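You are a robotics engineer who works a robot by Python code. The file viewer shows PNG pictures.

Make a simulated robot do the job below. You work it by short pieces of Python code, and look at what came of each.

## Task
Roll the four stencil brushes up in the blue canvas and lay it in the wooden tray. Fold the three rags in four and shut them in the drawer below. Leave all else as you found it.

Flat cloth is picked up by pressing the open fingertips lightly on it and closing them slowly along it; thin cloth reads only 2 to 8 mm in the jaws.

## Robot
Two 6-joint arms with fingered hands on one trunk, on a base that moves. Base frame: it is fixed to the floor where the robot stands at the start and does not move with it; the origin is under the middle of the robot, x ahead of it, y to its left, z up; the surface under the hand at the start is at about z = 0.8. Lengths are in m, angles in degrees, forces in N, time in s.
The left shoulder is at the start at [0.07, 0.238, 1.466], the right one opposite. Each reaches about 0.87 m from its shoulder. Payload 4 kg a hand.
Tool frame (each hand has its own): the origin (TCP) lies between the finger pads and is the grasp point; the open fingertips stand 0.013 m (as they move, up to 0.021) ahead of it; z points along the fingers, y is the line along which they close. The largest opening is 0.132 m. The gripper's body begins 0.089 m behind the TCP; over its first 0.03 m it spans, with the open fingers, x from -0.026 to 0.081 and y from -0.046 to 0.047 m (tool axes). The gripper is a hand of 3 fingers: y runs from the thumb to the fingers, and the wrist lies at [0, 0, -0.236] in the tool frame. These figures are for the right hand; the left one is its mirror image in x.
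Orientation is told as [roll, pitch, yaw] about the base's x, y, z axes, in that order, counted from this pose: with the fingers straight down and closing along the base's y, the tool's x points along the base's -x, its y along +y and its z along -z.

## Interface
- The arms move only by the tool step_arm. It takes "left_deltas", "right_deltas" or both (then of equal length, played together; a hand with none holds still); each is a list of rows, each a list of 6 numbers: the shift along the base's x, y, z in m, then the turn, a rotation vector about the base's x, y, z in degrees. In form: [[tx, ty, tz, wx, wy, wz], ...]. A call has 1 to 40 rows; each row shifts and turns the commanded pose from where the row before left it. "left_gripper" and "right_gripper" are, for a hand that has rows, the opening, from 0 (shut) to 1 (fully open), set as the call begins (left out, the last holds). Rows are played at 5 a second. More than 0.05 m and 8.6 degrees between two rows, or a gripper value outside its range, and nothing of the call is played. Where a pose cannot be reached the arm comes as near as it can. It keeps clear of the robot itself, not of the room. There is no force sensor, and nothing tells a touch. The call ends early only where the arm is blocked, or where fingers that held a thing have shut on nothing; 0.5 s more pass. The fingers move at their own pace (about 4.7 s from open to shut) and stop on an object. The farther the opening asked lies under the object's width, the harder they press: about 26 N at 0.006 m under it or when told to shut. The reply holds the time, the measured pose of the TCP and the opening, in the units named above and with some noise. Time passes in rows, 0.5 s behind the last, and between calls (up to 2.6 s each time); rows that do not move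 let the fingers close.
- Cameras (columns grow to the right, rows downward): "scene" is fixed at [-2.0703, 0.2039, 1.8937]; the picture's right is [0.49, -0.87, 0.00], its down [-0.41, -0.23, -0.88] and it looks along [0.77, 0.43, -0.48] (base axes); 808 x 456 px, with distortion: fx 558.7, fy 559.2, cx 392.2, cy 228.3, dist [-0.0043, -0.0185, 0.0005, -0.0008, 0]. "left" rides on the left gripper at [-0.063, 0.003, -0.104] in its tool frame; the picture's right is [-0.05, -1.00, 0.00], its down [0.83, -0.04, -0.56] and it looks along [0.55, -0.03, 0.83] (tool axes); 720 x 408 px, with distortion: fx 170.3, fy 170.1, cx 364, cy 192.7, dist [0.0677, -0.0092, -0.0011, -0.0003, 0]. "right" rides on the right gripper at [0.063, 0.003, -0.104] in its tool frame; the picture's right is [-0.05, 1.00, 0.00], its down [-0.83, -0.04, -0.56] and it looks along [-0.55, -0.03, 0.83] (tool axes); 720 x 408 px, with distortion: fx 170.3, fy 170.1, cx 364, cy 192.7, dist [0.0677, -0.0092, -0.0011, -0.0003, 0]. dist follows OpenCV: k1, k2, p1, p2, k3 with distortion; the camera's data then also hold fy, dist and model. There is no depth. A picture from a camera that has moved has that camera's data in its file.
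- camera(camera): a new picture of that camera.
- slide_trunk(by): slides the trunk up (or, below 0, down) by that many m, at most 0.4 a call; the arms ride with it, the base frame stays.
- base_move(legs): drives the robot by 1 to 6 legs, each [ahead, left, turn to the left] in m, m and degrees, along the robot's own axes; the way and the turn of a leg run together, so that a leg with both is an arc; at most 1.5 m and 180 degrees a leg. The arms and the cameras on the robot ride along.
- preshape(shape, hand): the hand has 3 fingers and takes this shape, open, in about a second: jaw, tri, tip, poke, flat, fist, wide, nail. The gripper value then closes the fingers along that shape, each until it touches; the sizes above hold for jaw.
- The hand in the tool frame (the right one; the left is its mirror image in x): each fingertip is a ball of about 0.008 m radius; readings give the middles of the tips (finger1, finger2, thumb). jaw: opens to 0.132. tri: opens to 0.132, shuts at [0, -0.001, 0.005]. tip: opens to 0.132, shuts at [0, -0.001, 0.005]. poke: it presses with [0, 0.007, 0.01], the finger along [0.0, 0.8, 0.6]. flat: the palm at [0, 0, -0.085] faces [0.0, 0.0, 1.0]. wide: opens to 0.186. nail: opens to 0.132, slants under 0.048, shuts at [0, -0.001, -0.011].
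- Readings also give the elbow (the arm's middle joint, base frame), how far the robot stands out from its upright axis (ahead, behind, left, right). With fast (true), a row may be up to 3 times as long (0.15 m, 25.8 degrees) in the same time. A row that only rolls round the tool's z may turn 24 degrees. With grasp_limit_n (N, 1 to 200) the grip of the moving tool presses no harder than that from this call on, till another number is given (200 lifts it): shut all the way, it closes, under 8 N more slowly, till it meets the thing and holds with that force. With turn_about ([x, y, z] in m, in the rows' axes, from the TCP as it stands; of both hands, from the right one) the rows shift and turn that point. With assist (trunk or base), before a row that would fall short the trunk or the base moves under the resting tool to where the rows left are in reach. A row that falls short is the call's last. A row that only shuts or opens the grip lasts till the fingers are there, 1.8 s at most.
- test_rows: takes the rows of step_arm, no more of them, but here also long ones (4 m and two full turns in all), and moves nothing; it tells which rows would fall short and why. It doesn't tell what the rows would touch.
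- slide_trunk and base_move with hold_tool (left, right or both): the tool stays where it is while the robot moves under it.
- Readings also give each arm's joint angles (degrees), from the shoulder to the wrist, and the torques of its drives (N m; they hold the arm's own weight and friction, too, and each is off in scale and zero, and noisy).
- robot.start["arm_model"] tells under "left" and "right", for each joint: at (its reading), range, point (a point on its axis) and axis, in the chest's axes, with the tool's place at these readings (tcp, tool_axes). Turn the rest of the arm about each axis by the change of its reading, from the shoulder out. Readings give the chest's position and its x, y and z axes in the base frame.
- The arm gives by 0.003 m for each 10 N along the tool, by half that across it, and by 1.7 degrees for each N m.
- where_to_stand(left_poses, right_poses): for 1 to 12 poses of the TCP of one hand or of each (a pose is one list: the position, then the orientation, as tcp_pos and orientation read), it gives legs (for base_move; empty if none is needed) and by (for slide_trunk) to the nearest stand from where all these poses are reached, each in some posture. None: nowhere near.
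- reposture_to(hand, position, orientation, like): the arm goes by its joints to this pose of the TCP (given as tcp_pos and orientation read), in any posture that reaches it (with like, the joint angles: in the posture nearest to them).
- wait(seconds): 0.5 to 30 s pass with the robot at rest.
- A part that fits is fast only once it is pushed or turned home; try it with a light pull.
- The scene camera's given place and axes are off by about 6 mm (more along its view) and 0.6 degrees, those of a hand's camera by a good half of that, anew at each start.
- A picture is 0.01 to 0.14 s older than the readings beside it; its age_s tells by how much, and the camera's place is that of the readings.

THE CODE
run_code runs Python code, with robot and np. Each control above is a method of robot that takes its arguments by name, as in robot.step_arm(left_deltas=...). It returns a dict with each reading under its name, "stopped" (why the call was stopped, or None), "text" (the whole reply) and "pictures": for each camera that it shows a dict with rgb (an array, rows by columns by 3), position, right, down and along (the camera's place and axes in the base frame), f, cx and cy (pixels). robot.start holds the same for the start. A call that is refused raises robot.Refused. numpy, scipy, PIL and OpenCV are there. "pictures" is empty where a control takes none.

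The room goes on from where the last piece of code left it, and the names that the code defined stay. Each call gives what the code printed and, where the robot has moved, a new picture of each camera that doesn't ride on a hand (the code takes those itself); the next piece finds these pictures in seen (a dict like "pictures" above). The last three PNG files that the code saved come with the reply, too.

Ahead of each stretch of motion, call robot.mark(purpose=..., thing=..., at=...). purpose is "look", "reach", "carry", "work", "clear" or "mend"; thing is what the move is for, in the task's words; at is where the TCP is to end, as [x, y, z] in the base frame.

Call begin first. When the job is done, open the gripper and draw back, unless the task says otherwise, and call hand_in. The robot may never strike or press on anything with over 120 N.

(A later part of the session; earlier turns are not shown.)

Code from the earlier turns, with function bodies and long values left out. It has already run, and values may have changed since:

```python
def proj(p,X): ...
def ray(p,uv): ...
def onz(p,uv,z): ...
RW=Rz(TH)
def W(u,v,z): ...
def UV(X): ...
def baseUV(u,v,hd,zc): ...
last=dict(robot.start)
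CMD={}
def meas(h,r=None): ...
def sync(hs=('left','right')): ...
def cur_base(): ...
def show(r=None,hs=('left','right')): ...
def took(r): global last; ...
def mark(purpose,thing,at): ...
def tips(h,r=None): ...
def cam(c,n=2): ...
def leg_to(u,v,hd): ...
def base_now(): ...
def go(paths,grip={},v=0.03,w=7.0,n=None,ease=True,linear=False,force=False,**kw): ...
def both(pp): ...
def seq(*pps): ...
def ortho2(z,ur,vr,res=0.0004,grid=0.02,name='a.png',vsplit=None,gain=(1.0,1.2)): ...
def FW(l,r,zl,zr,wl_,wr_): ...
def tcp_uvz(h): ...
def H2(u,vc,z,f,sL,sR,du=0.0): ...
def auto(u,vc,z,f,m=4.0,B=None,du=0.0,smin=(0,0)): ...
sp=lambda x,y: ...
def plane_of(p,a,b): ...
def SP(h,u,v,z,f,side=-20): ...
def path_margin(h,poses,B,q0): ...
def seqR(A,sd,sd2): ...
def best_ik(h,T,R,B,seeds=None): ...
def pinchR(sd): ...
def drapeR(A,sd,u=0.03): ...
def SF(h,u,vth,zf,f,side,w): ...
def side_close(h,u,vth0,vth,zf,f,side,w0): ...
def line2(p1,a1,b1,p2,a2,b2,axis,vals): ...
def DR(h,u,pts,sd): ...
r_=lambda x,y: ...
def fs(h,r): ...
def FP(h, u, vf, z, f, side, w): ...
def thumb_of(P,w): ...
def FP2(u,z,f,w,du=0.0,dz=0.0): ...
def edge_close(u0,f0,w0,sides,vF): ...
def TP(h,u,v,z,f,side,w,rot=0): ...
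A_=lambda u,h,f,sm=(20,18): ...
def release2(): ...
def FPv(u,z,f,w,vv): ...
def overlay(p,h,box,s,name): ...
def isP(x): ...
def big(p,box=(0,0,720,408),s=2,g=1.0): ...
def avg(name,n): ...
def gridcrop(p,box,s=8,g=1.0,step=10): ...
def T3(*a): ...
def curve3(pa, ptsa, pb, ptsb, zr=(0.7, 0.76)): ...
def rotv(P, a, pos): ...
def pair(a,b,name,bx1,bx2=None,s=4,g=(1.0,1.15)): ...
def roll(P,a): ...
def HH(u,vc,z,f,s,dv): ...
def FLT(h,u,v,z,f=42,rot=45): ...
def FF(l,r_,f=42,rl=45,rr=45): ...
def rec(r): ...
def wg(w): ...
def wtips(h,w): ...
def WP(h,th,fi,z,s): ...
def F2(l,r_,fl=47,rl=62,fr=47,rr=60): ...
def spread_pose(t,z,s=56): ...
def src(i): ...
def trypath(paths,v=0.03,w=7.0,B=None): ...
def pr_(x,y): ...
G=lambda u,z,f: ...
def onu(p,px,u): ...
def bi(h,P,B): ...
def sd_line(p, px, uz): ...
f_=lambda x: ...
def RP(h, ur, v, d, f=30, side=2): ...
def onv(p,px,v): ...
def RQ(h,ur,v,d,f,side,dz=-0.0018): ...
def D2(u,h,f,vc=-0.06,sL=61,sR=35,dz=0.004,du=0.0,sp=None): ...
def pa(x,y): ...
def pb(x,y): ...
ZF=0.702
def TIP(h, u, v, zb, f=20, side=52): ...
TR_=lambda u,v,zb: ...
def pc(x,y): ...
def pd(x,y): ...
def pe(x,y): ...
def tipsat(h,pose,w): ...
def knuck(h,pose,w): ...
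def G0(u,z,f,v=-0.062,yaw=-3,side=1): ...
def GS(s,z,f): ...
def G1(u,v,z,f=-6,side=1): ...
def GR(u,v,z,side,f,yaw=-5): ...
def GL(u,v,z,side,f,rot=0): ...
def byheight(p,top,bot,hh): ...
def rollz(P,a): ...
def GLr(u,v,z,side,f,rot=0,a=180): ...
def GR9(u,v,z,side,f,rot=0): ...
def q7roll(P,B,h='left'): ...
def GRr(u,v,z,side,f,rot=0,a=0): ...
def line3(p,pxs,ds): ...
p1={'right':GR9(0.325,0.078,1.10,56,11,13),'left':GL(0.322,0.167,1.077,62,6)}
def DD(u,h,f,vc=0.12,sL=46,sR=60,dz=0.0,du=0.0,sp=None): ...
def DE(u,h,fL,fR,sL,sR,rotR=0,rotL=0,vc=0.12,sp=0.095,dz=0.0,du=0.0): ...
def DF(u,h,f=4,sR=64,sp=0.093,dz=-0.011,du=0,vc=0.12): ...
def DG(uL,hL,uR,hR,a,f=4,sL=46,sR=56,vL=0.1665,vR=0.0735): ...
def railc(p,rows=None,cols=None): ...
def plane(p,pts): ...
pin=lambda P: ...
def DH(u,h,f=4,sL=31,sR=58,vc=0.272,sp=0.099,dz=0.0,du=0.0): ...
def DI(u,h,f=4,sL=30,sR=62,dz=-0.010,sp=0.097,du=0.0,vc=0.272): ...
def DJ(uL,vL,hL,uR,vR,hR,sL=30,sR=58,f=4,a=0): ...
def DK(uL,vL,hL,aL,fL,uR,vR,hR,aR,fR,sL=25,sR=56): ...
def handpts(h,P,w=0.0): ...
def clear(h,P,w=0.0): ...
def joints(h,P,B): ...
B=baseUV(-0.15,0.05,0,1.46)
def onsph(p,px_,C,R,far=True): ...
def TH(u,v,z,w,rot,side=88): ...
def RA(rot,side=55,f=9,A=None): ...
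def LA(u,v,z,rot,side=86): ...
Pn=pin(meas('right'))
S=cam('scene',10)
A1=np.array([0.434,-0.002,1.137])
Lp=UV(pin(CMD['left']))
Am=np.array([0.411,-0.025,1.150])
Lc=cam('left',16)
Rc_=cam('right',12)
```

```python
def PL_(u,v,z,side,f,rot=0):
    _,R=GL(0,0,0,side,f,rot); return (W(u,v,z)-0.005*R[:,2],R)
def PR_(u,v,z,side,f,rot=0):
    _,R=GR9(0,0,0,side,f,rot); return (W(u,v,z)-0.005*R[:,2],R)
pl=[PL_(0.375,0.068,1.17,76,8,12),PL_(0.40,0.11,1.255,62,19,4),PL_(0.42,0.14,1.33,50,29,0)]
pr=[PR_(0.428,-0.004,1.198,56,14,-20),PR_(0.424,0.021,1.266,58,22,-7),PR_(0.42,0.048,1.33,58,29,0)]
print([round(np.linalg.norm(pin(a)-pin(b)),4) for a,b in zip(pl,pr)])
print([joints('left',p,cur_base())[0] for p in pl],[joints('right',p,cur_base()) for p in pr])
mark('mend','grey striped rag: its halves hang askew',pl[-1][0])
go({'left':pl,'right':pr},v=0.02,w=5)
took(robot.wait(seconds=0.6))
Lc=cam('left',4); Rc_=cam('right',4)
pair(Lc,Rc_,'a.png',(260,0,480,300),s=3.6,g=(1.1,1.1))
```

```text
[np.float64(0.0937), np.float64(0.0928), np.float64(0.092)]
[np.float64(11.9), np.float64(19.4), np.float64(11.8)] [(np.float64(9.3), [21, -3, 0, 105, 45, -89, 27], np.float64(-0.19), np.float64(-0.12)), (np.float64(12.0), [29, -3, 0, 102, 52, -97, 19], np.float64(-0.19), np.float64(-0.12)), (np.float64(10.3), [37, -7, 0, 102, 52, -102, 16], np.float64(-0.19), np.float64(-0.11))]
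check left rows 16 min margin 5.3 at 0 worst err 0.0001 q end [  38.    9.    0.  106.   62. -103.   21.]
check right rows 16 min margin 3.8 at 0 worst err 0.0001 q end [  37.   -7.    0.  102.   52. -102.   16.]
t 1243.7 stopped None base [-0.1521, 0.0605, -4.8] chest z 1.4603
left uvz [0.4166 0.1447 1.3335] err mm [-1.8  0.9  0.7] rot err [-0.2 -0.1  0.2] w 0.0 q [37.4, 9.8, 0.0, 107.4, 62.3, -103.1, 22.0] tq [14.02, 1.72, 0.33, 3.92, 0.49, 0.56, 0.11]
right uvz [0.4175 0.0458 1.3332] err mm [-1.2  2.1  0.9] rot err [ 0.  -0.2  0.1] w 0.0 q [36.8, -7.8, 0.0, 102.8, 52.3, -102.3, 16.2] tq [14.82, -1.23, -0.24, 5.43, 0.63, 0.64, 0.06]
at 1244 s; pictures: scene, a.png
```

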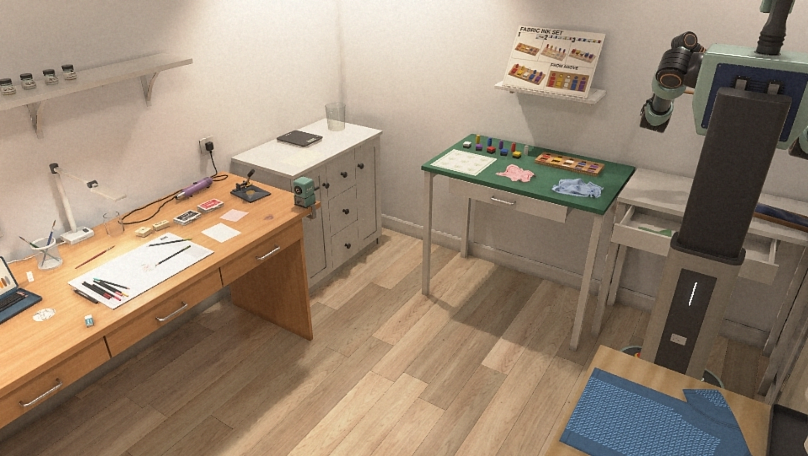

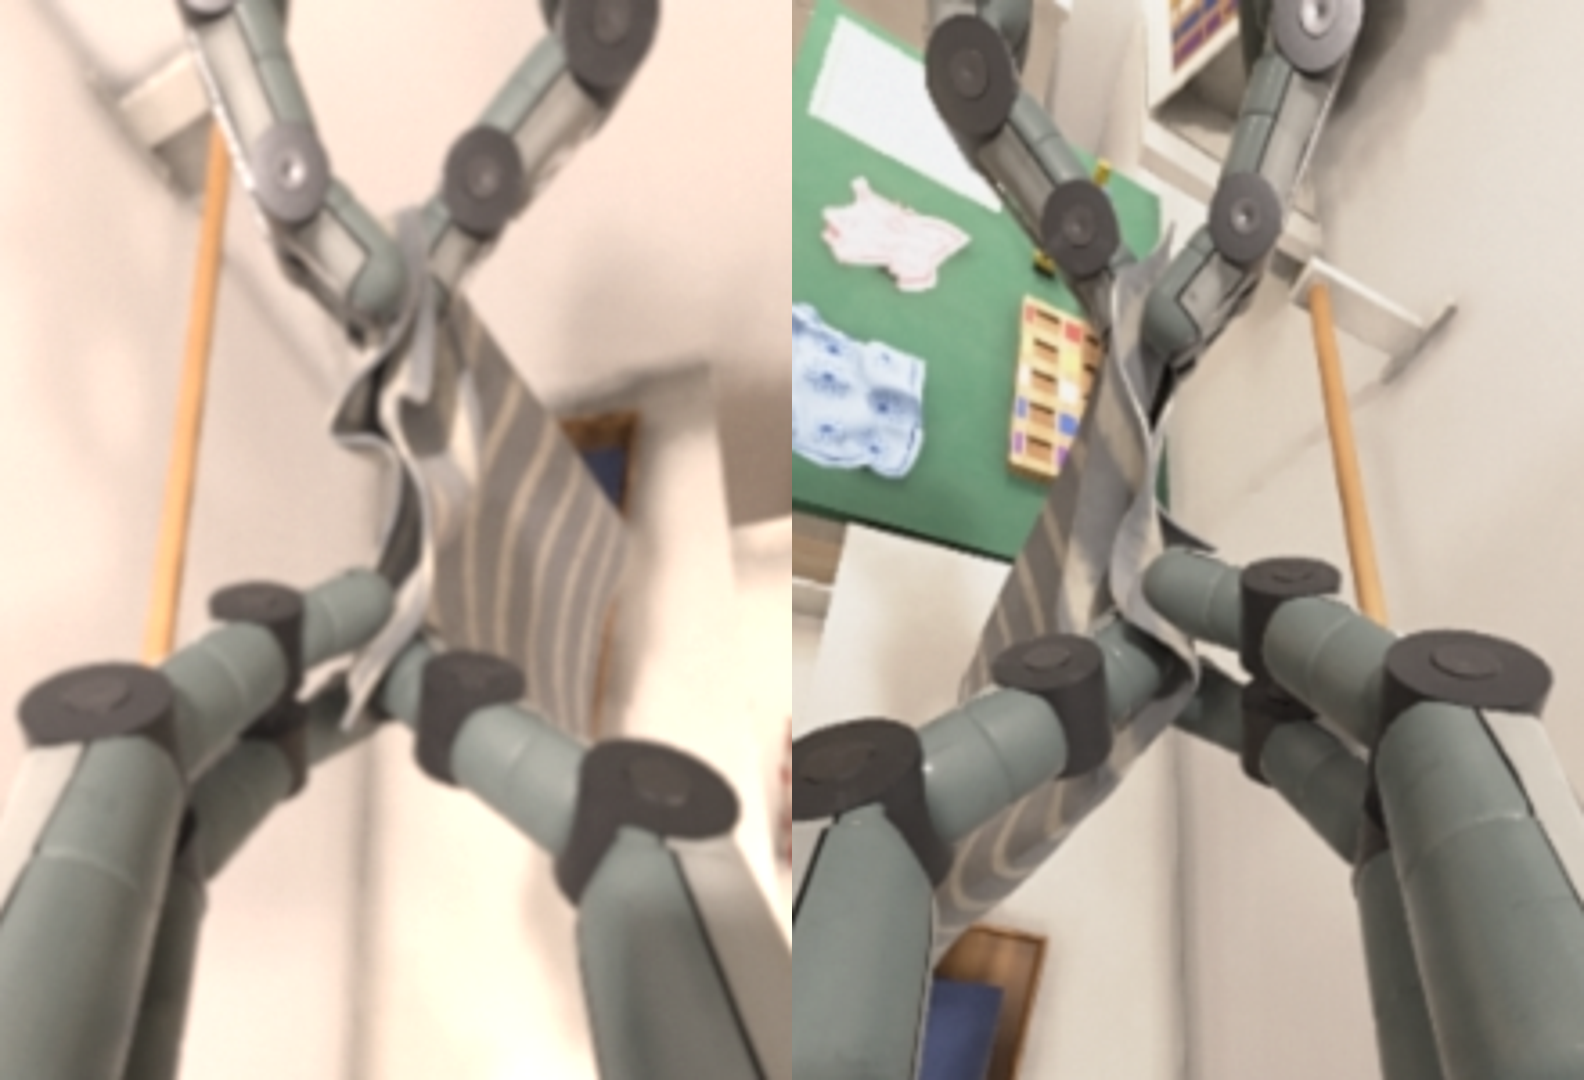

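```python
Lc=cam('left',12); Rc_=cam('right',12)
gridcrop(Rc_,(325,50,400,175),9,1.3,5).save('a.png'); gridcrop(Lc,(330,90,410,215),9,1.0,5).save('b.png')
for t in tips('left'): print(t,np.round(proj(Lc,W(*t)),1),np.round(proj(Rc_,W(*t)),1))
S=cam('scene',10); gridcrop(S,(735,80,808,190),8,1.3,10).save('c.png')
```

```text
[0.4191 0.1321 1.3412] [357.3 167.1] [365.6  89.2]
[0.4279 0.1474 1.3245] [356.8 195.6] [365.5  97.3]
[0.4136 0.1407 1.3275] [372.3 184.1] [353.5  93.4]
at 1244 s; pictures: a.png, b.png, c.png
```

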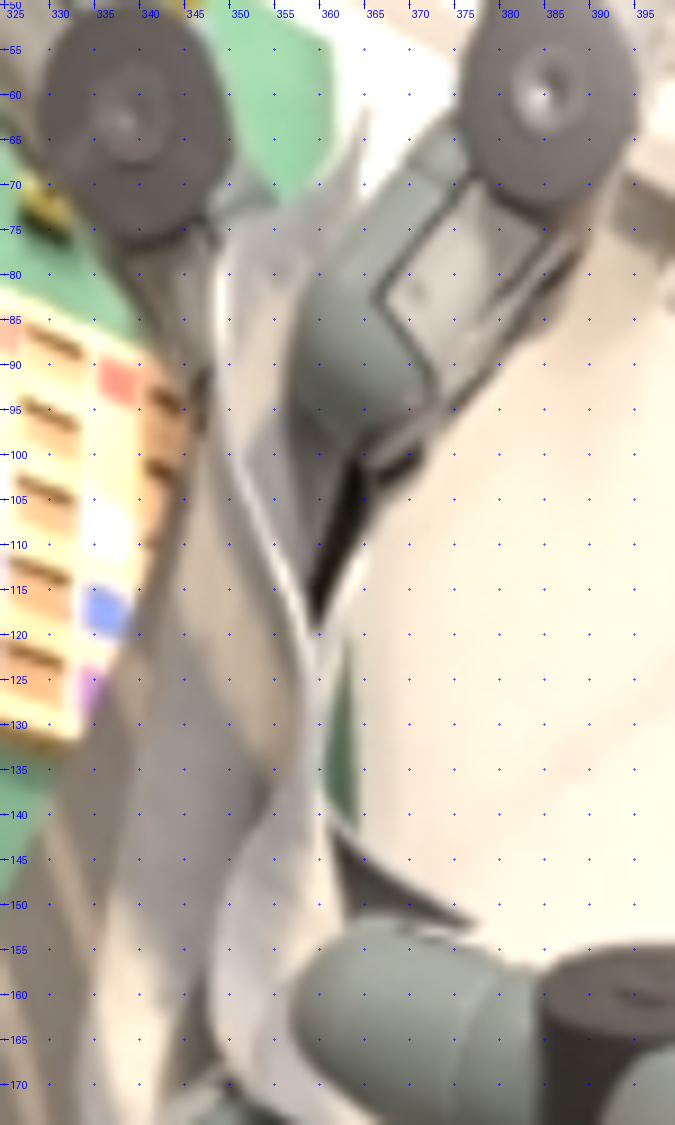

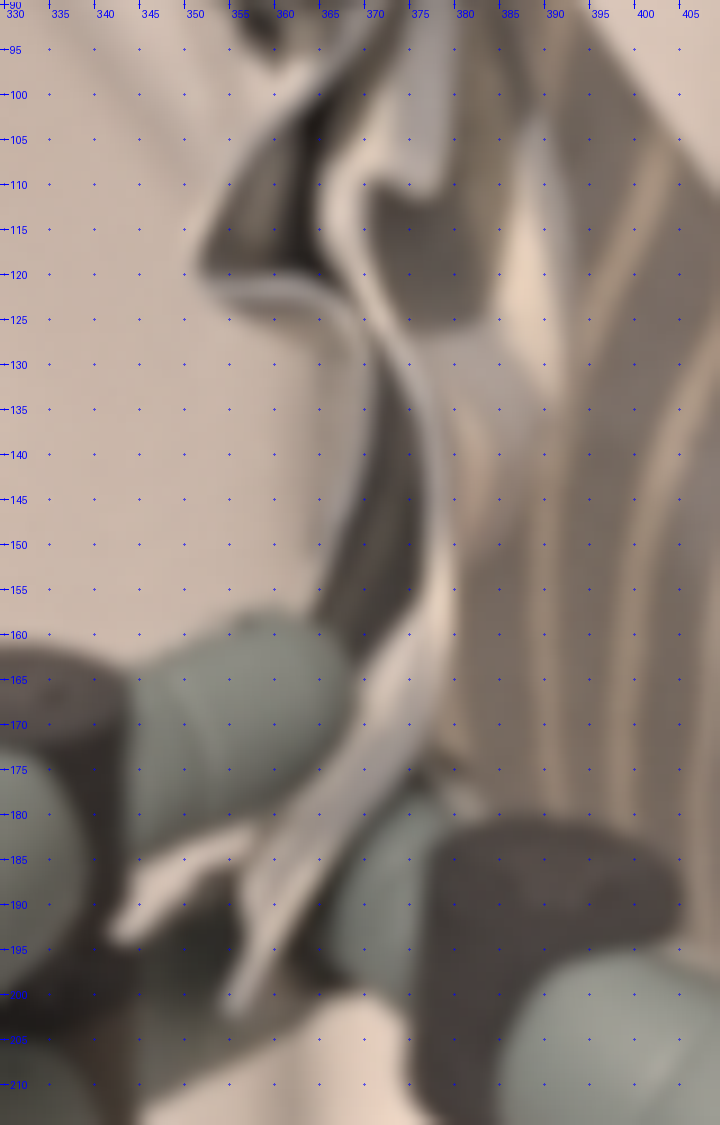

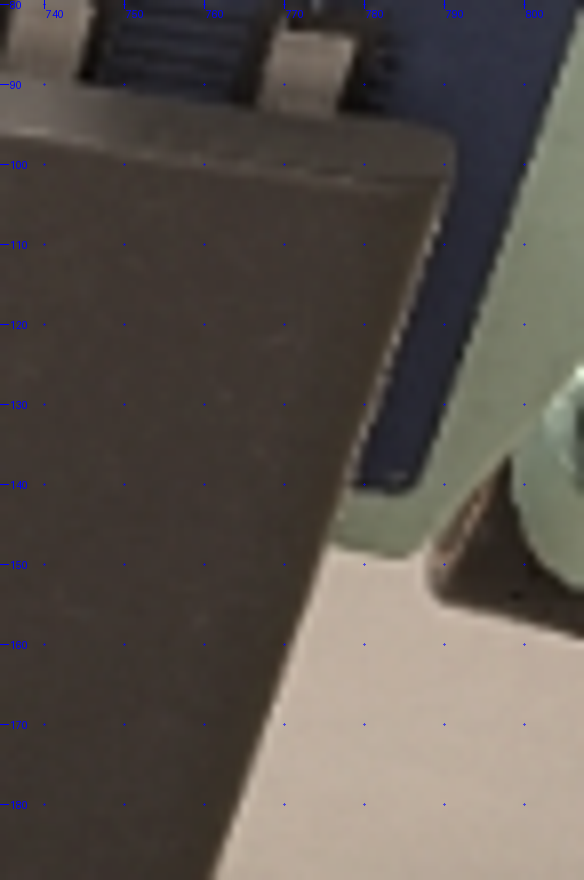

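```python
def match(pls,prs):
    P=np.array(prs,float); s=np.r_[0,np.cumsum(np.linalg.norm(np.diff(P,axis=0),axis=1))]; ss=np.linspace(0,s[-1],120)
    Q=np.c_[np.interp(ss,s,P[:,0]),np.interp(ss,s,P[:,1])]
    for p in pls:
        es=[(np.abs(np.array(T3((Lc,p),(Rc_,q))[1])).sum(),tuple(np.round(q,1))) for q in Q]
        es.sort(); print(p,[(round(e,1),[float(x) for x in q],T3((Lc,p),(Rc_,q))[0].round(3).tolist()) for e,q in es[:2]])
print('back'); match([(352,120.5),(370,131),(370,142),(367,151),(364,158)],[(377,152),(361,142),(360,130),(360,121),(363,112),(366,105)])
print('front'); match([(366,113),(374,128),(378,145),(378,160),(375,170)],[(349,162),(352,145),(358,132),(358,119),(351,101),(349,85)])
print(T3((Lc,(355,202)),(Rc_,(365,61))))
```

```text
back
(352, 120.5) [(np.float64(0.0), [376.6, 151.7], [0.434, 0.08, 1.329]), (np.float64(0.2), [376.2, 151.5], [0.434, 0.08, 1.329])]
(370, 131) [(np.float64(2.9), [360.0, 128.3], [0.417, 0.097, 1.331]), (np.float64(2.9), [360.0, 128.8], [0.417, 0.097, 1.33])]
(370, 142) [(np.float64(3.1), [360.0, 128.8], [0.419, 0.103, 1.325]), (np.float64(3.1), [360.0, 129.3], [0.42, 0.102, 1.325])]
(367, 151) [(np.float64(0.4), [360.0, 129.3], [0.423, 0.108, 1.32]), (np.float64(0.4), [360.0, 129.8], [0.423, 0.107, 1.32])]
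(364, 158) [(np.float64(0.0), [361.6, 116.1], [0.422, 0.117, 1.327]), (np.float64(0.2), [361.5, 116.6], [0.422, 0.117, 1.326])]
front
(366, 113) [(np.float64(3.2), [358.0, 119.2], [0.412, 0.092, 1.344]), (np.float64(3.2), [358.0, 119.9], [0.412, 0.092, 1.343])]
(374, 128) [(np.float64(0.0), [353.0, 106.0], [0.407, 0.105, 1.342]), (np.float64(0.0), [353.5, 141.7], [0.416, 0.089, 1.323])]
(378, 145) [(np.float64(0.0), [349.0, 85.0], [0.402, 0.121, 1.345]), (np.float64(0.0), [349.7, 158.0], [0.422, 0.09, 1.299])]
(378, 160) [(np.float64(0.0), [349.7, 158.0], [0.427, 0.099, 1.287]), (np.float64(0.1), [349.0, 85.0], [0.404, 0.129, 1.34])]
(375, 170) [(np.float64(0.0), [352.4, 144.2], [0.427, 0.113, 1.293]), (np.float64(0.2), [351.5, 102.3], [0.412, 0.129, 1.327])]
(array([0.4162, 0.1585, 1.3469]), [[-0.2, -0.0], [-0.1, 0.0]])
at 1244 s; pictures: none, as the robot has not moved
```

```python
gridcrop(Lc,(360,90,460,260),7,1.0,10).save('a.png'); gridcrop(Rc_,(280,110,380,290),6.5,1.3,10).save('b.png')
for X in [(0.42,0.03,1.11),(0.42,0.16,1.11),(0.42,0.20,1.11),(0.40,0.16,1.11)]: print(X,np.round(proj(Lc,W(*X)),1),np.round(proj(Rc_,W(*X)),1),np.round(proj(S,W(*X)),1))
```

```text
(0.42, 0.03, 1.11) [415.5 166.2] [306.3 245.9] [746.1 140.6]
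(0.42, 0.16, 1.11) [418.8 232.6] [314.1 179.5] [710.  134.3]
(0.42, 0.2, 1.11) [420.2 256.6] [315.9 163. ] [699.3 132.4]
(0.4, 0.16, 1.11) [430.9 232.8] [303.8 177.4] [709.3 135.7]
at 1244 s; pictures: a.png, b.png
```

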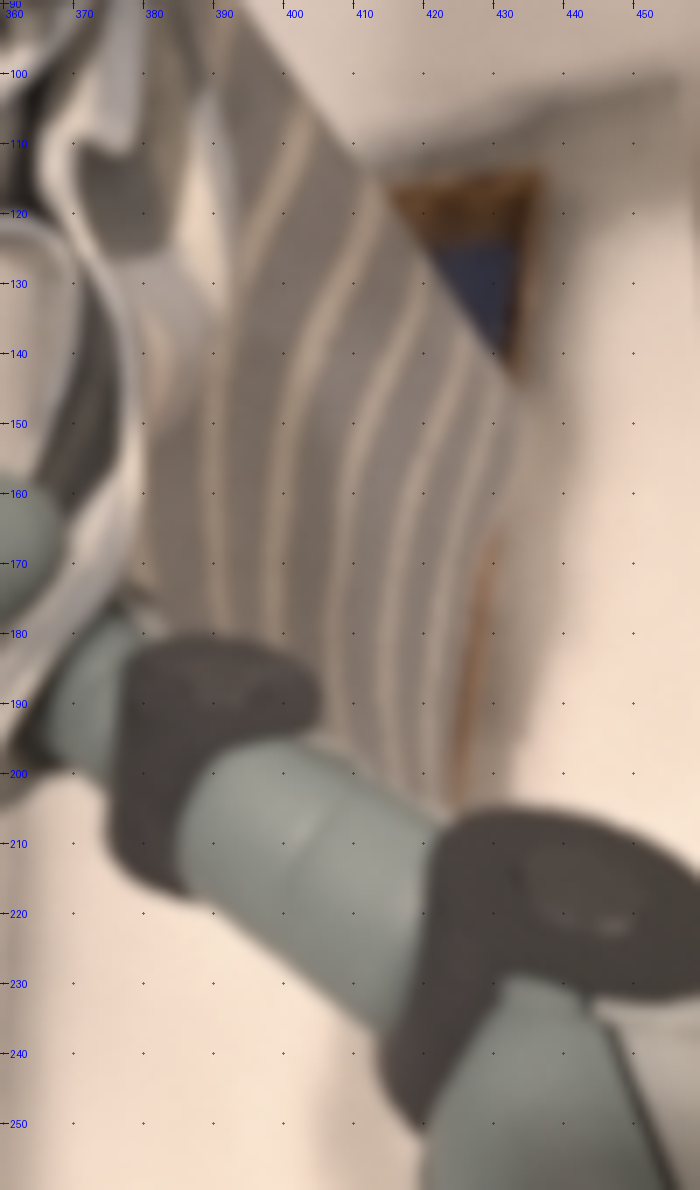

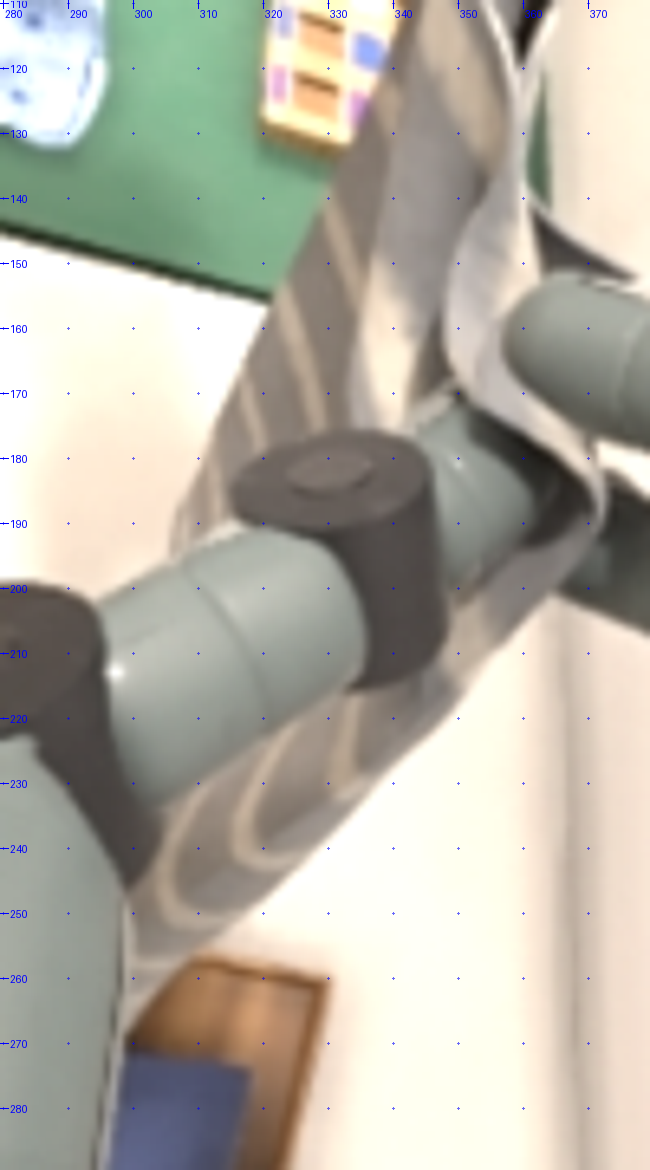

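```python
def DM(u,h,f=4,sL=50,sR=44,vc=-0.06,sp=0.097,dz=-0.011,du=0.0,fR=None): return DE(u,h,f,f if fR is None else fR,sL,sR,0,0,vc=vc,sp=sp,dz=dz,du=du)
B=baseUV(-0.245,0.0,-4,1.35)
for a in [DM(0.25,0.34,16,dz=-0.007),DM(0.17,0.26,8),DM(0.165,0.232,6),DM(0.226,0.152),DM(0.278,0.105,6,sR=42),DM(0.225,0.06,12,sR=33,dz=-0.006),DM(0.195,0.038,18,sR=25,dz=-0.002)]:
    print(joints('left',a['left'],B),joints('right',a['right'],B))
p1={'left':GL(0.425,0.085,1.24,52,25),'right':GR9(0.425,-0.013,1.23,47,27)}
print(joints('left',p1['left'],cur_base()),joints('right',p1['right'],cur_base()))
print(leg_to(-0.245,0.0,-4))
```

```text
Traceback (most recent call last):
  File "code522", line 2, in <module>
    B=baseUV(-0.245,0.0,-4,1.35)
  File "code9", line 7, in baseUV
    X=W(u,v,0); return (X[0],X[1],hd+TH,zc)
                                  ~~^~~
TypeError: unsupported operand type(s) for +: 'int' and 'function'
at 1244 s; pictures: none, as the robot has not moved
```

```python
THB=TH; TH=float(np.degrees(np.arctan2(RW[1,0],RW[0,0]))); print(TH)
import types
mine={'A0','RA','LA','F','B','S','px','edge','Pn','A1','tp','PL','PR','bn','du','dv','match','clear','joints','pin','rows','wp','hits','ks','a','b','r','pr','pl','X','P1','P2','P3','P4','w0','Am','Lp','Pp','handpts','onsph','DH','DI','DJ','DK','DM','THB','PL_','PR_','c1','n1','c2','n2','A','rhs','e','pp'}
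for n,fn in list(globals().items()):
    if isinstance(fn,types.FunctionType) and fn.__code__.co_filename.startswith('code') and int(fn.__code__.co_filename[4:])<460:
        import dis
        g={i.argval for i in dis.get_instructions(fn) if i.opname=='LOAD_GLOBAL'}
        if g&mine: print(n,g&mine)
B=baseUV(-0.245,0.0,-4,1.35)
for a in [DM(0.25,0.34,16,dz=-0.007),DM(0.17,0.26,8),DM(0.165,0.232,6),DM(0.226,0.152),DM(0.278,0.105,6,sR=42),DM(0.225,0.06,12,sR=33,dz=-0.006),DM(0.195,0.038,18,sR=25,dz=-0.002)]:
    print(joints('left',a['left'],B),joints('right',a['right'],B))
p1={'left':GL(0.425,0.085,1.24,52,25),'right':GR9(0.425,-0.013,1.23,47,27)}
print(joints('left',p1['left'],cur_base()),joints('right',p1['right'],cur_base()))
print(leg_to(-0.245,0.0,-4),base_now())
```

```text
-4.3
sview {'S'}
spread_pose {'A1', 'A0'}
(np.float64(0.1), [11, -9, 0, 113, 40, -101, 13], np.float64(0.127), np.float64(0.232)) (np.float64(10.3), [15, 1, 0, 108, 48, -105, 10], np.float64(-0.273), np.float64(-0.172))
(np.float64(-1.9), [-4, -11, 0, 116, 39, -100, 10], np.float64(0.127), np.float64(0.232)) (np.float64(13.0), [1, 2, 0, 111, 47, -102, 7], np.float64(-0.273), np.float64(-0.172))
(np.float64(-0.9), [-6, -10, 0, 112, 40, -97, 8], np.float64(0.127), np.float64(0.232)) (np.float64(13.3), [0, 2, 0, 107, 47, -100, 5], np.float64(-0.273), np.float64(-0.172))
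(np.float64(3.8), [5, -6, 0, 86, 44, -85, 1], np.float64(0.127), np.float64(0.232)) (np.float64(12.0), [11, 0, 0, 79, 44, -90, -6], np.float64(-0.273), np.float64(-0.172))
(np.float64(5.6), [16, -4, 0, 64, 47, -76, -9], np.float64(0.127), np.float64(0.232)) (np.float64(11.8), [22, -1, 0, 56, 42, -79, -15], np.float64(-0.267), np.float64(-0.172))
(np.float64(4.8), [6, -5, 0, 68, 49, -68, -19], np.float64(0.127), np.float64(0.232)) (np.float64(7.7), [7, -4, 0, 72, 31, -73, -15], np.float64(-0.242), np.float64(-0.172))
(np.float64(4.4), [-1, -5, 0, 69, 52, -61, -29], np.float64(0.127), np.float64(0.232)) (np.float64(3.6), [-3, -8, 0, 82, 20, -65, -16], np.float64(-0.242), np.float64(-0.172))
(np.float64(10.7), [29, -2, 0, 100, 51, -99, 11], np.float64(0.216), np.float64(0.286)) (np.float64(13.6), [28, -2, 0, 102, 47, -99, 9], np.float64(-0.19), np.float64(-0.12))
[-0.08681616695181502, -0.052381815271932634, -3.500000000000001] [-0.1562  0.0489 -0.5   ]
at 1244 s; pictures: none, as the robot has not moved
```

```python
def DM(u,h,f=4,sL=56,sR=43,vc=-0.06,sp=0.098,dz=-0.011,du=0.0,fR=None): return DE(u,h,f,f if fR is None else fR,sL,sR,0,0,vc=vc,sp=sp,dz=dz,du=du)
for B in [baseUV(-0.26,-0.005,-5,1.35),baseUV(-0.265,-0.008,-6,1.35)]:
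    for a in [DM(0.25,0.34,16,dz=-0.007),DM(0.17,0.26,8),DM(0.165,0.232,6),DM(0.226,0.152),DM(0.278,0.105,6,sR=42),DM(0.225,0.06,12,sR=33,sL=52,dz=-0.006),DM(0.195,0.038,18,sR=26,sL=50,dz=-0.002)]:
        l,r_=joints('left',a['left'],B),joints('right',a['right'],B); print(l[0],l[1],r_[0],r_[1],r_[2])
    print()
```

```text
7.8 [12, -2, 0, 108, 53, -95, 14] 8.8 [19, -3, 0, 104, 43, -106, 8] -0.27
6.4 [-3, -3, 0, 112, 52, -93, 11] 9.7 [4, -2, 0, 108, 43, -104, 6] -0.27
6.6 [-4, -3, 0, 108, 52, -91, 9] 9.9 [3, -2, 0, 104, 43, -102, 4] -0.27
8.5 [8, -1, 0, 80, 55, -82, -2] 9.8 [14, -2, 0, 75, 41, -90, -6] -0.27
9.2 [20, 0, 0, 55, 58, -74, -15] 12.2 [27, -2, 0, 49, 42, -77, -16] -0.267
7.3 [8, -2, 0, 63, 54, -67, -21] 6.3 [11, -5, 0, 68, 30, -72, -16] -0.248
6.1 [1, -3, 0, 67, 54, -61, -29] 2.8 [0, -9, 0, 77, 21, -65, -17] -0.248

10.4 [12, 1, 0, 108, 55, -93, 15] 6.5 [20, -5, 0, 102, 41, -106, 6] -0.27
8.9 [-3, -1, 0, 112, 54, -92, 12] 7.4 [5, -4, 0, 106, 41, -104, 4] -0.27
8.9 [-4, -1, 0, 108, 54, -90, 10] 7.7 [4, -4, 0, 102, 40, -102, 2] -0.27
10.1 [8, 1, 0, 80, 57, -82, -2] 8.2 [16, -3, 0, 73, 40, -90, -7] -0.27
10.5 [20, 1, 0, 55, 60, -74, -15] 12.0 [29, -3, 0, 45, 41, -76, -18] -0.267
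8.6 [8, -1, 0, 63, 56, -67, -21] 5.0 [12, -7, 0, 65, 29, -72, -16] -0.252
7.4 [2, -2, 0, 66, 56, -60, -29] 1.6 [2, -10, 0, 75, 20, -65, -18] -0.252
at 1244 s; pictures: none, as the robot has not moved
```

```python
p1={'left':GL(0.425,0.085,1.24,55,25),'right':GR9(0.425,-0.013,1.228,45,27)}
mark('carry','grey striped rag',W(0.195,-0.06,0.74))
go(both(p1),v=0.02,w=5)
r=took(robot.base_move(legs=[leg_to(-0.255,-0.002,-4)])); sync(); print(base_now(),last['stands out'])
r=took(robot.slide_trunk(by=1.35-last['chest position'][2])); sync(); show()
go(seq(DM(0.25,0.345,17,dz=-0.008),DM(0.19,0.29,9),DM(0.172,0.262,6)),v=0.016,w=4)
took(robot.wait(seconds=0.8)); print(last['stands out'])
Lc=cam('left',4); Rc_=cam('right',4)
pair(Lc,Rc_,'a.png',(280,60,470,340),(260,60,450,340),s=4.2,g=(1.0,1.1))
```

```text
check left rows 8 min margin 12.0 at 7 worst err 0.0000 q end [ 29.  -1.   0.  98.  55. -97.  10.]
check right rows 8 min margin 10.4 at 0 worst err 0.0000 q end [  28.   -3.    0.  103.   43. -100.    9.]
t 1246.6 stopped None base [-0.1521, 0.0605, -4.8] chest z 1.4603
left uvz [0.4227 0.0851 1.2409] err mm [-2.3  0.1  0.9] rot err [ 0.1 -0.1  0.4] w 0.0 q [28.6, -0.8, 0.0, 99.8, 54.3, -97.1, 11.1] tq [13.27, -0.24, 0.38, 4.67, 0.59, 0.52, 0.05]
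right uvz [ 0.4236 -0.012   1.2279] err mm [-1.4  1.  -0.1] rot err [-0.3  0.  -0. ] w 0.0 q [28.2, -3.0, 0.0, 103.4, 42.9, -101.1, 9.4] tq [14.57, -1.16, -0.24, 5.88, 0.44, 0.45, 0.03]
[-0.2596 -0.0003 -4.1   ] [0.62, 0.26, 0.29, 0.3]
t 1250.5 stopped None base [-0.2585, 0.0193, -8.4] chest z 1.3508
left uvz [ 0.3251 -0.0019  1.1318] err mm [0. 0. 0.] rot err [0. 0. 0.] w 0.0 q [28.7, -0.5, 0.0, 99.4, 55.2, -96.9, 10.8] tq [13.33, -0.87, 0.3, 4.74, 0.62, 0.52, 0.05]
right uvz [ 0.3203 -0.099   1.1183] err mm [0. 0. 0.] rot err [0. 0. 0.] w 0.0 q [28.0, -2.9, 0.0, 103.5, 43.2, -100.7, 9.3] tq [13.69, -0.26, -0.09, 5.48, 0.47, 0.63, 0.0]
check left rows 17 min margin 3.9 at 14 worst err 0.0000 q end [ -1.  -6.   0. 110.  50. -96.  12.]
check right rows 17 min margin 9.7 at 12 worst err 0.0001 q end [   5.    0.    0.  107.   46. -104.    8.]
t 1254.5 stopped None base [-0.2585, 0.0193, -8.4] chest z 1.3507
left uvz [ 0.1717 -0.0118  0.9737] err mm [-0.3 -0.8 -1.3] rot err [ 0.1 -0.1 -0. ] w 0.0 q [-1.7, -5.5, 0.0, 111.0, 50.2, -95.8, 11.8] tq [6.93, -2.12, 0.33, 5.81, 0.74, 0.13, 0.11]
right uvz [ 0.1716 -0.109   0.9531] err mm [-0.4 -0.   0.1] rot err [0.2 0.1 0.1] w 0.0 q [4.0, 0.2, 0.0, 108.3, 45.5, -104.4, 8.7] tq [8.4, -0.48, -0.14, 6.77, 0.52, 0.11, 0.01]
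[0.48, 0.26, 0.3, 0.3]
at 1255 s; pictures: scene, a.png
```

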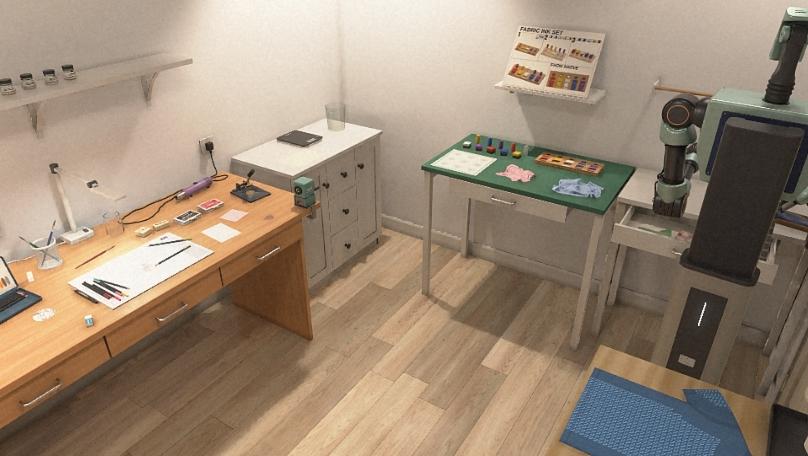

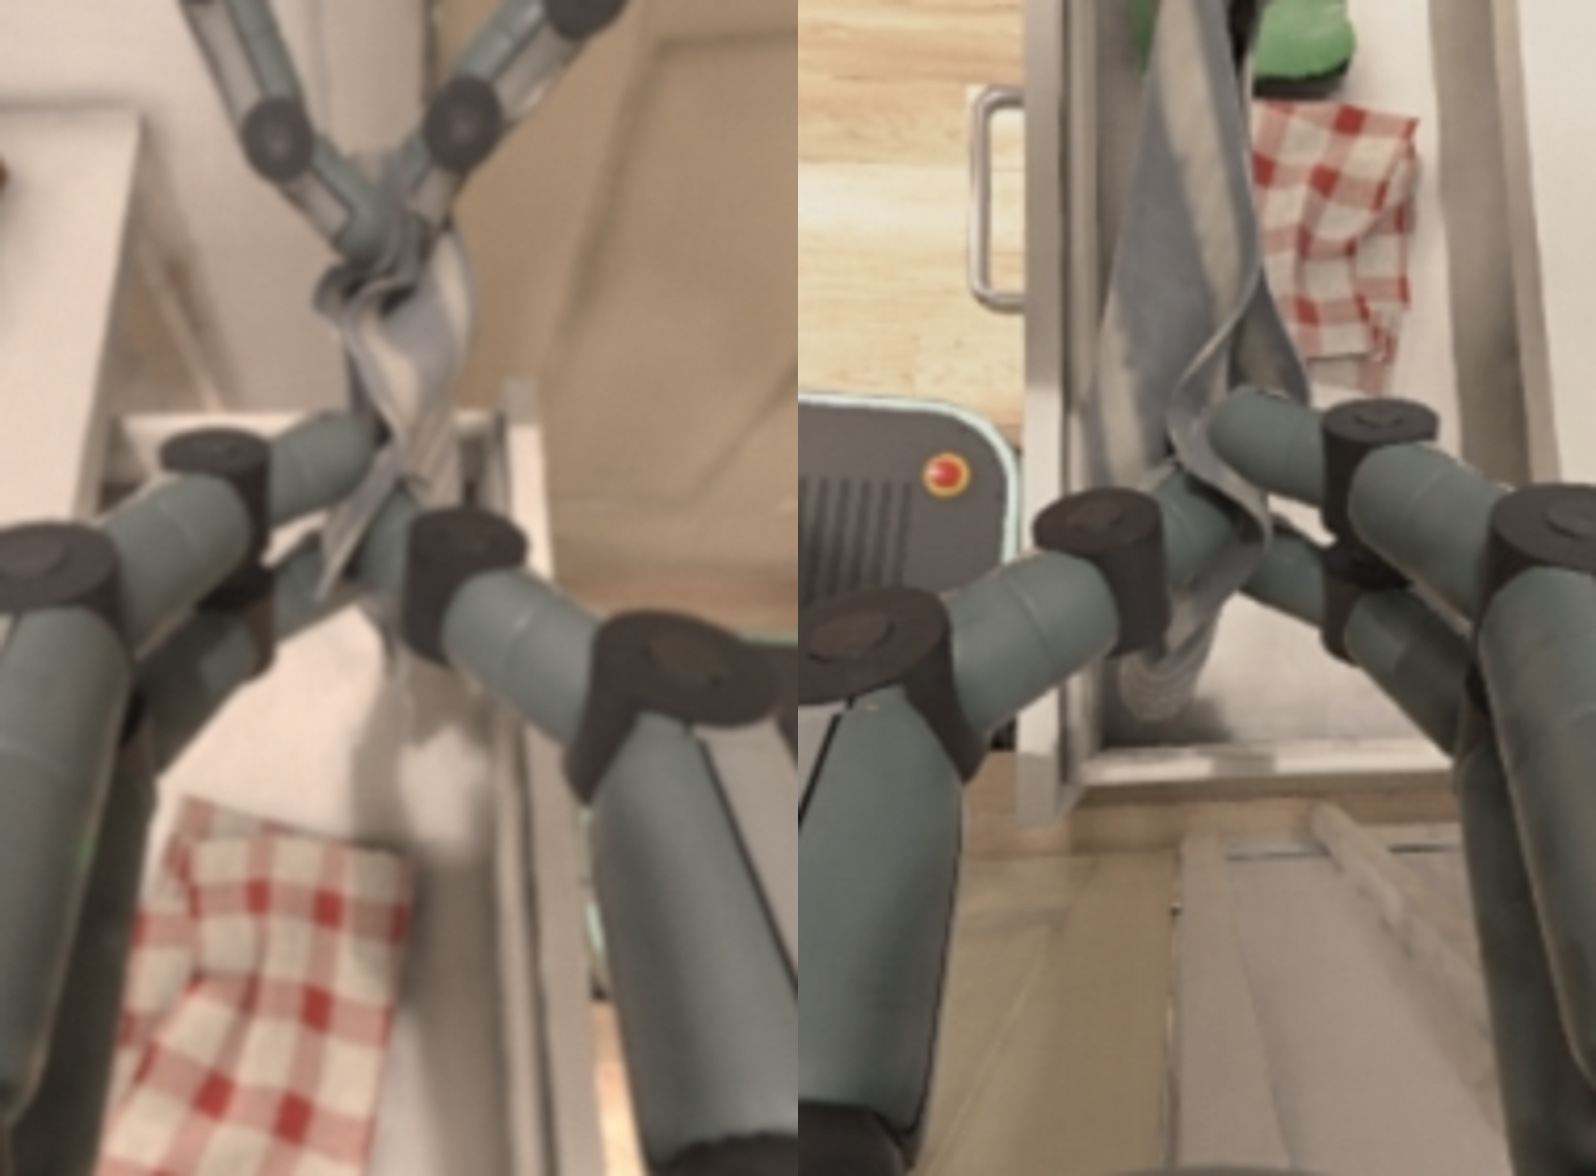

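```python
Lc=cam('left',12); Rc_=cam('right',12)
gridcrop(Lc,(345,180,415,275),12,1.25,5).save('a.png'); gridcrop(Rc_,(320,190,380,255),12,1.35,5).save('b.png')
for z in (0.72,0.735):
    print(z,'crease',UV(onz(Rc_,(346,231),z)).round(3),'hem',[UV(onz(Lc,p,z)).round(3).tolist() for p in [(378,236),(373,220)]])
print('red',[UV(onz(Lc,p,0.71)).round(3).tolist() for p in [(324,250),(378,264)]],'drawer',UV(onz(Rc_,(333,237),0.702)).round(3))
```

```text
0.72 crease [ 0.15  -0.155  0.72 ] hem [[0.16, -0.014, 0.72], [0.17, -0.047, 0.72]]
0.735 crease [ 0.151 -0.154  0.735] hem [[0.16, -0.012, 0.735], [0.17, -0.044, 0.735]]
red [[0.273, 0.015, 0.71], [0.16, 0.039, 0.71]] drawer [ 0.123 -0.167  0.702]
at 1255 s; pictures: a.png, b.png
```

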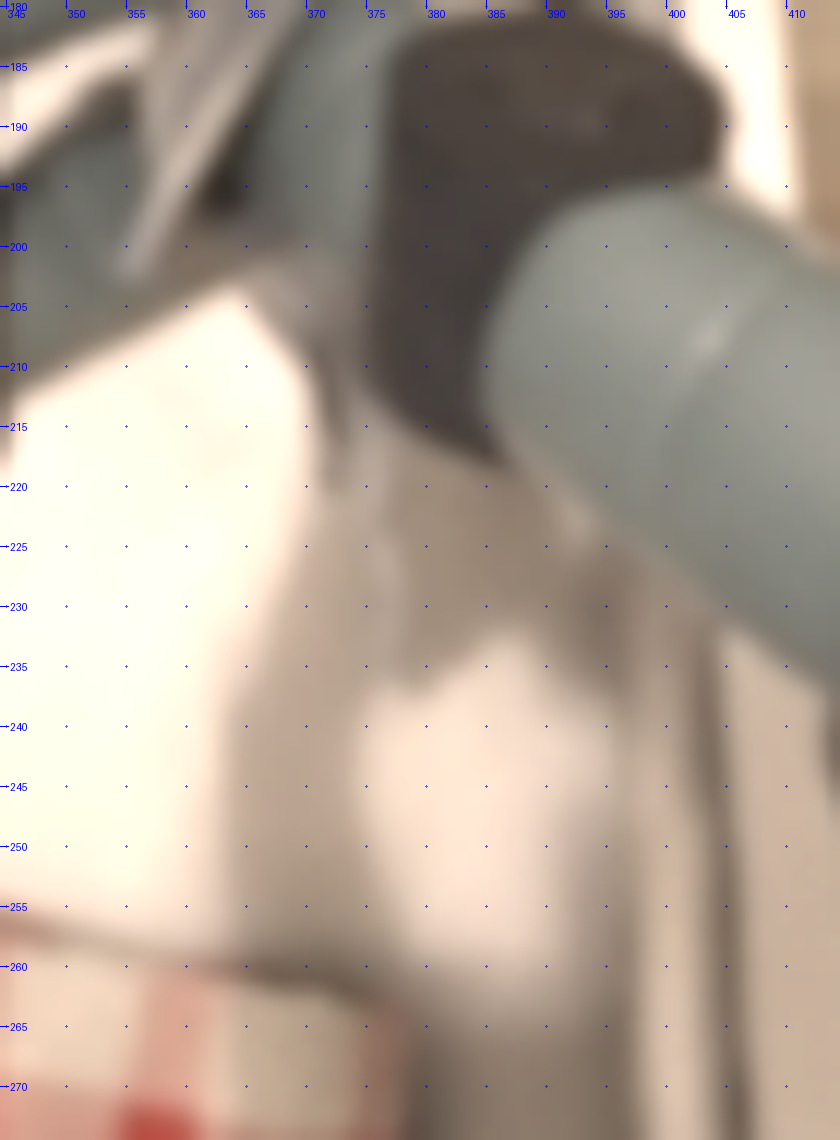

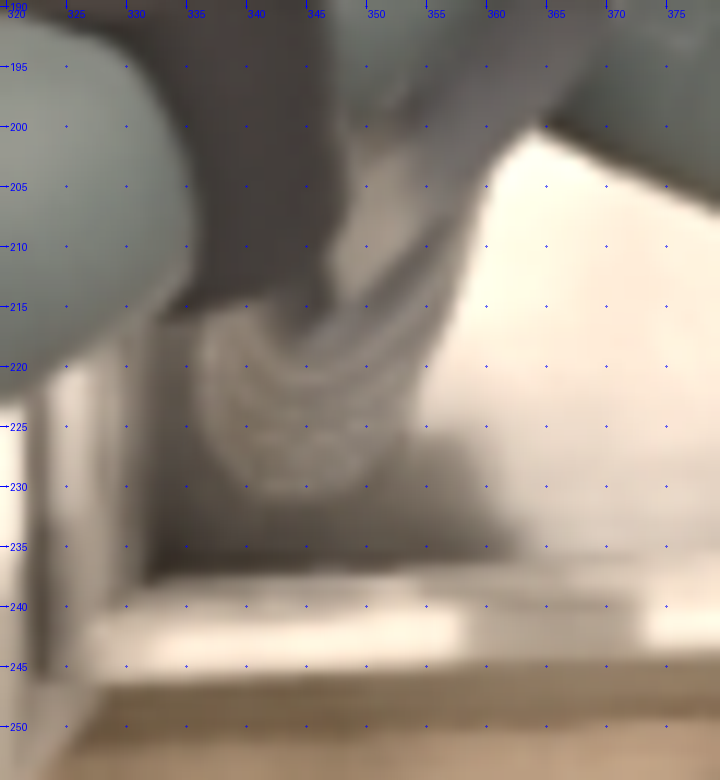

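```python
mark('work','grey striped rag',W(0.2,-0.055,0.74))
wp=[DM(0.176,0.246,6,vc=-0.047,dz=-0.013),DM(0.180,0.228,6,vc=-0.047,dz=-0.012),DM(0.191,0.210,6,vc=-0.048,dz=-0.011),DM(0.222,0.176,7,vc=-0.050,dz=-0.009),DM(0.246,0.152,9,vc=-0.052,dz=-0.008)]
print([joints('right',p['right'],cur_base())[0] for p in wp],[joints('left',p['left'],cur_base())[0] for p in wp])
go(seq(wp[0]),v=0.008,w=4); took(robot.wait(seconds=0.6))
La1=cam('left',6); Ra1=cam('right',6)
pair(La1,Ra1,'b.png',(345,180,415,275),(320,175,390,270),s=9,g=(1.2,1.3))
go(seq(*wp[1:]),v=0.010,w=4)
Lc=cam('left',4); Rc_=cam('right',4)
pair(Lc,Rc_,'a.png',(300,80,490,340),(240,80,430,340),s=4.2,g=(1.1,1.2))
ortho2(ZF+0.003,(0.10,0.36),(-0.18,0.08),0.0004,0.02,'c.png',gain=(1.1,1.2))
```

```text
[np.float64(9.4), np.float64(9.5), np.float64(9.7), np.float64(10.0), np.float64(10.3)] [np.float64(7.2), np.float64(7.5), np.float64(7.6), np.float64(8.0), np.float64(8.1)]
check left rows 5 min margin 4.3 at 0 worst err 0.0001 q end [ -1.  -2.   0. 108.  53. -93.  11.]
check right rows 5 min margin 9.4 at 4 worst err 0.0001 q end [   4.   -2.    0.  104.   42. -102.    5.]
t 1256.7 stopped None base [-0.2585, 0.0193, -8.4] chest z 1.3507
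left uvz [0.1759 0.002  0.9594] err mm [-0.1 -0.  -1.6] rot err [ 0.1 -0.1 -0. ] w 0.0 q [-1.7, -2.0, 0.0, 108.4, 53.4, -93.4, 10.5] tq [7.25, -0.55, 0.31, 6.01, 0.84, 0.19, 0.15]
right uvz [ 0.1759 -0.0951  0.9348] err mm [-0.1  0.9 -0.2] rot err [0.2 0.1 0.1] w 0.0 q [3.7, -2.8, 0.0, 105.2, 41.9, -102.5, 5.6] tq [8.36, -0.92, -0.17, 6.71, 0.48, 0.18, 0.0]
check left rows 15 min margin 7.3 at 0 worst err 0.0001 q end [ 10.  -1.   0.  77.  55. -79.  -8.]
check right rows 15 min margin 9.4 at 0 worst err 0.0001 q end [ 14.  -1.   0.  75.  42. -86.  -9.]
t 1260.6 stopped None base [-0.2585, 0.0193, -8.4] chest z 1.3507
left uvz [ 0.2458 -0.0032  0.861 ] err mm [-0.2 -0.2 -1. ] rot err [ 0.2  0.3 -0.2] w 0.0 q [9.4, -1.3, 0.0, 77.7, 55.0, -80.0, -7.6] tq [10.3, -0.02, 0.39, 5.38, 0.89, 0.03, 0.06]
right uvz [ 0.2457 -0.101   0.846 ] err mm [-0.3  0.   0. ] rot err [-0.1  0.3  0.1] w 0.0 q [13.6, -1.7, 0.0, 76.7, 41.8, -86.4, -8.5] tq [11.57, -0.72, -0.21, 6.59, 0.59, 0.07, 0.01]
at 1261 s; pictures: scene, b.png, a.png, c.png
```

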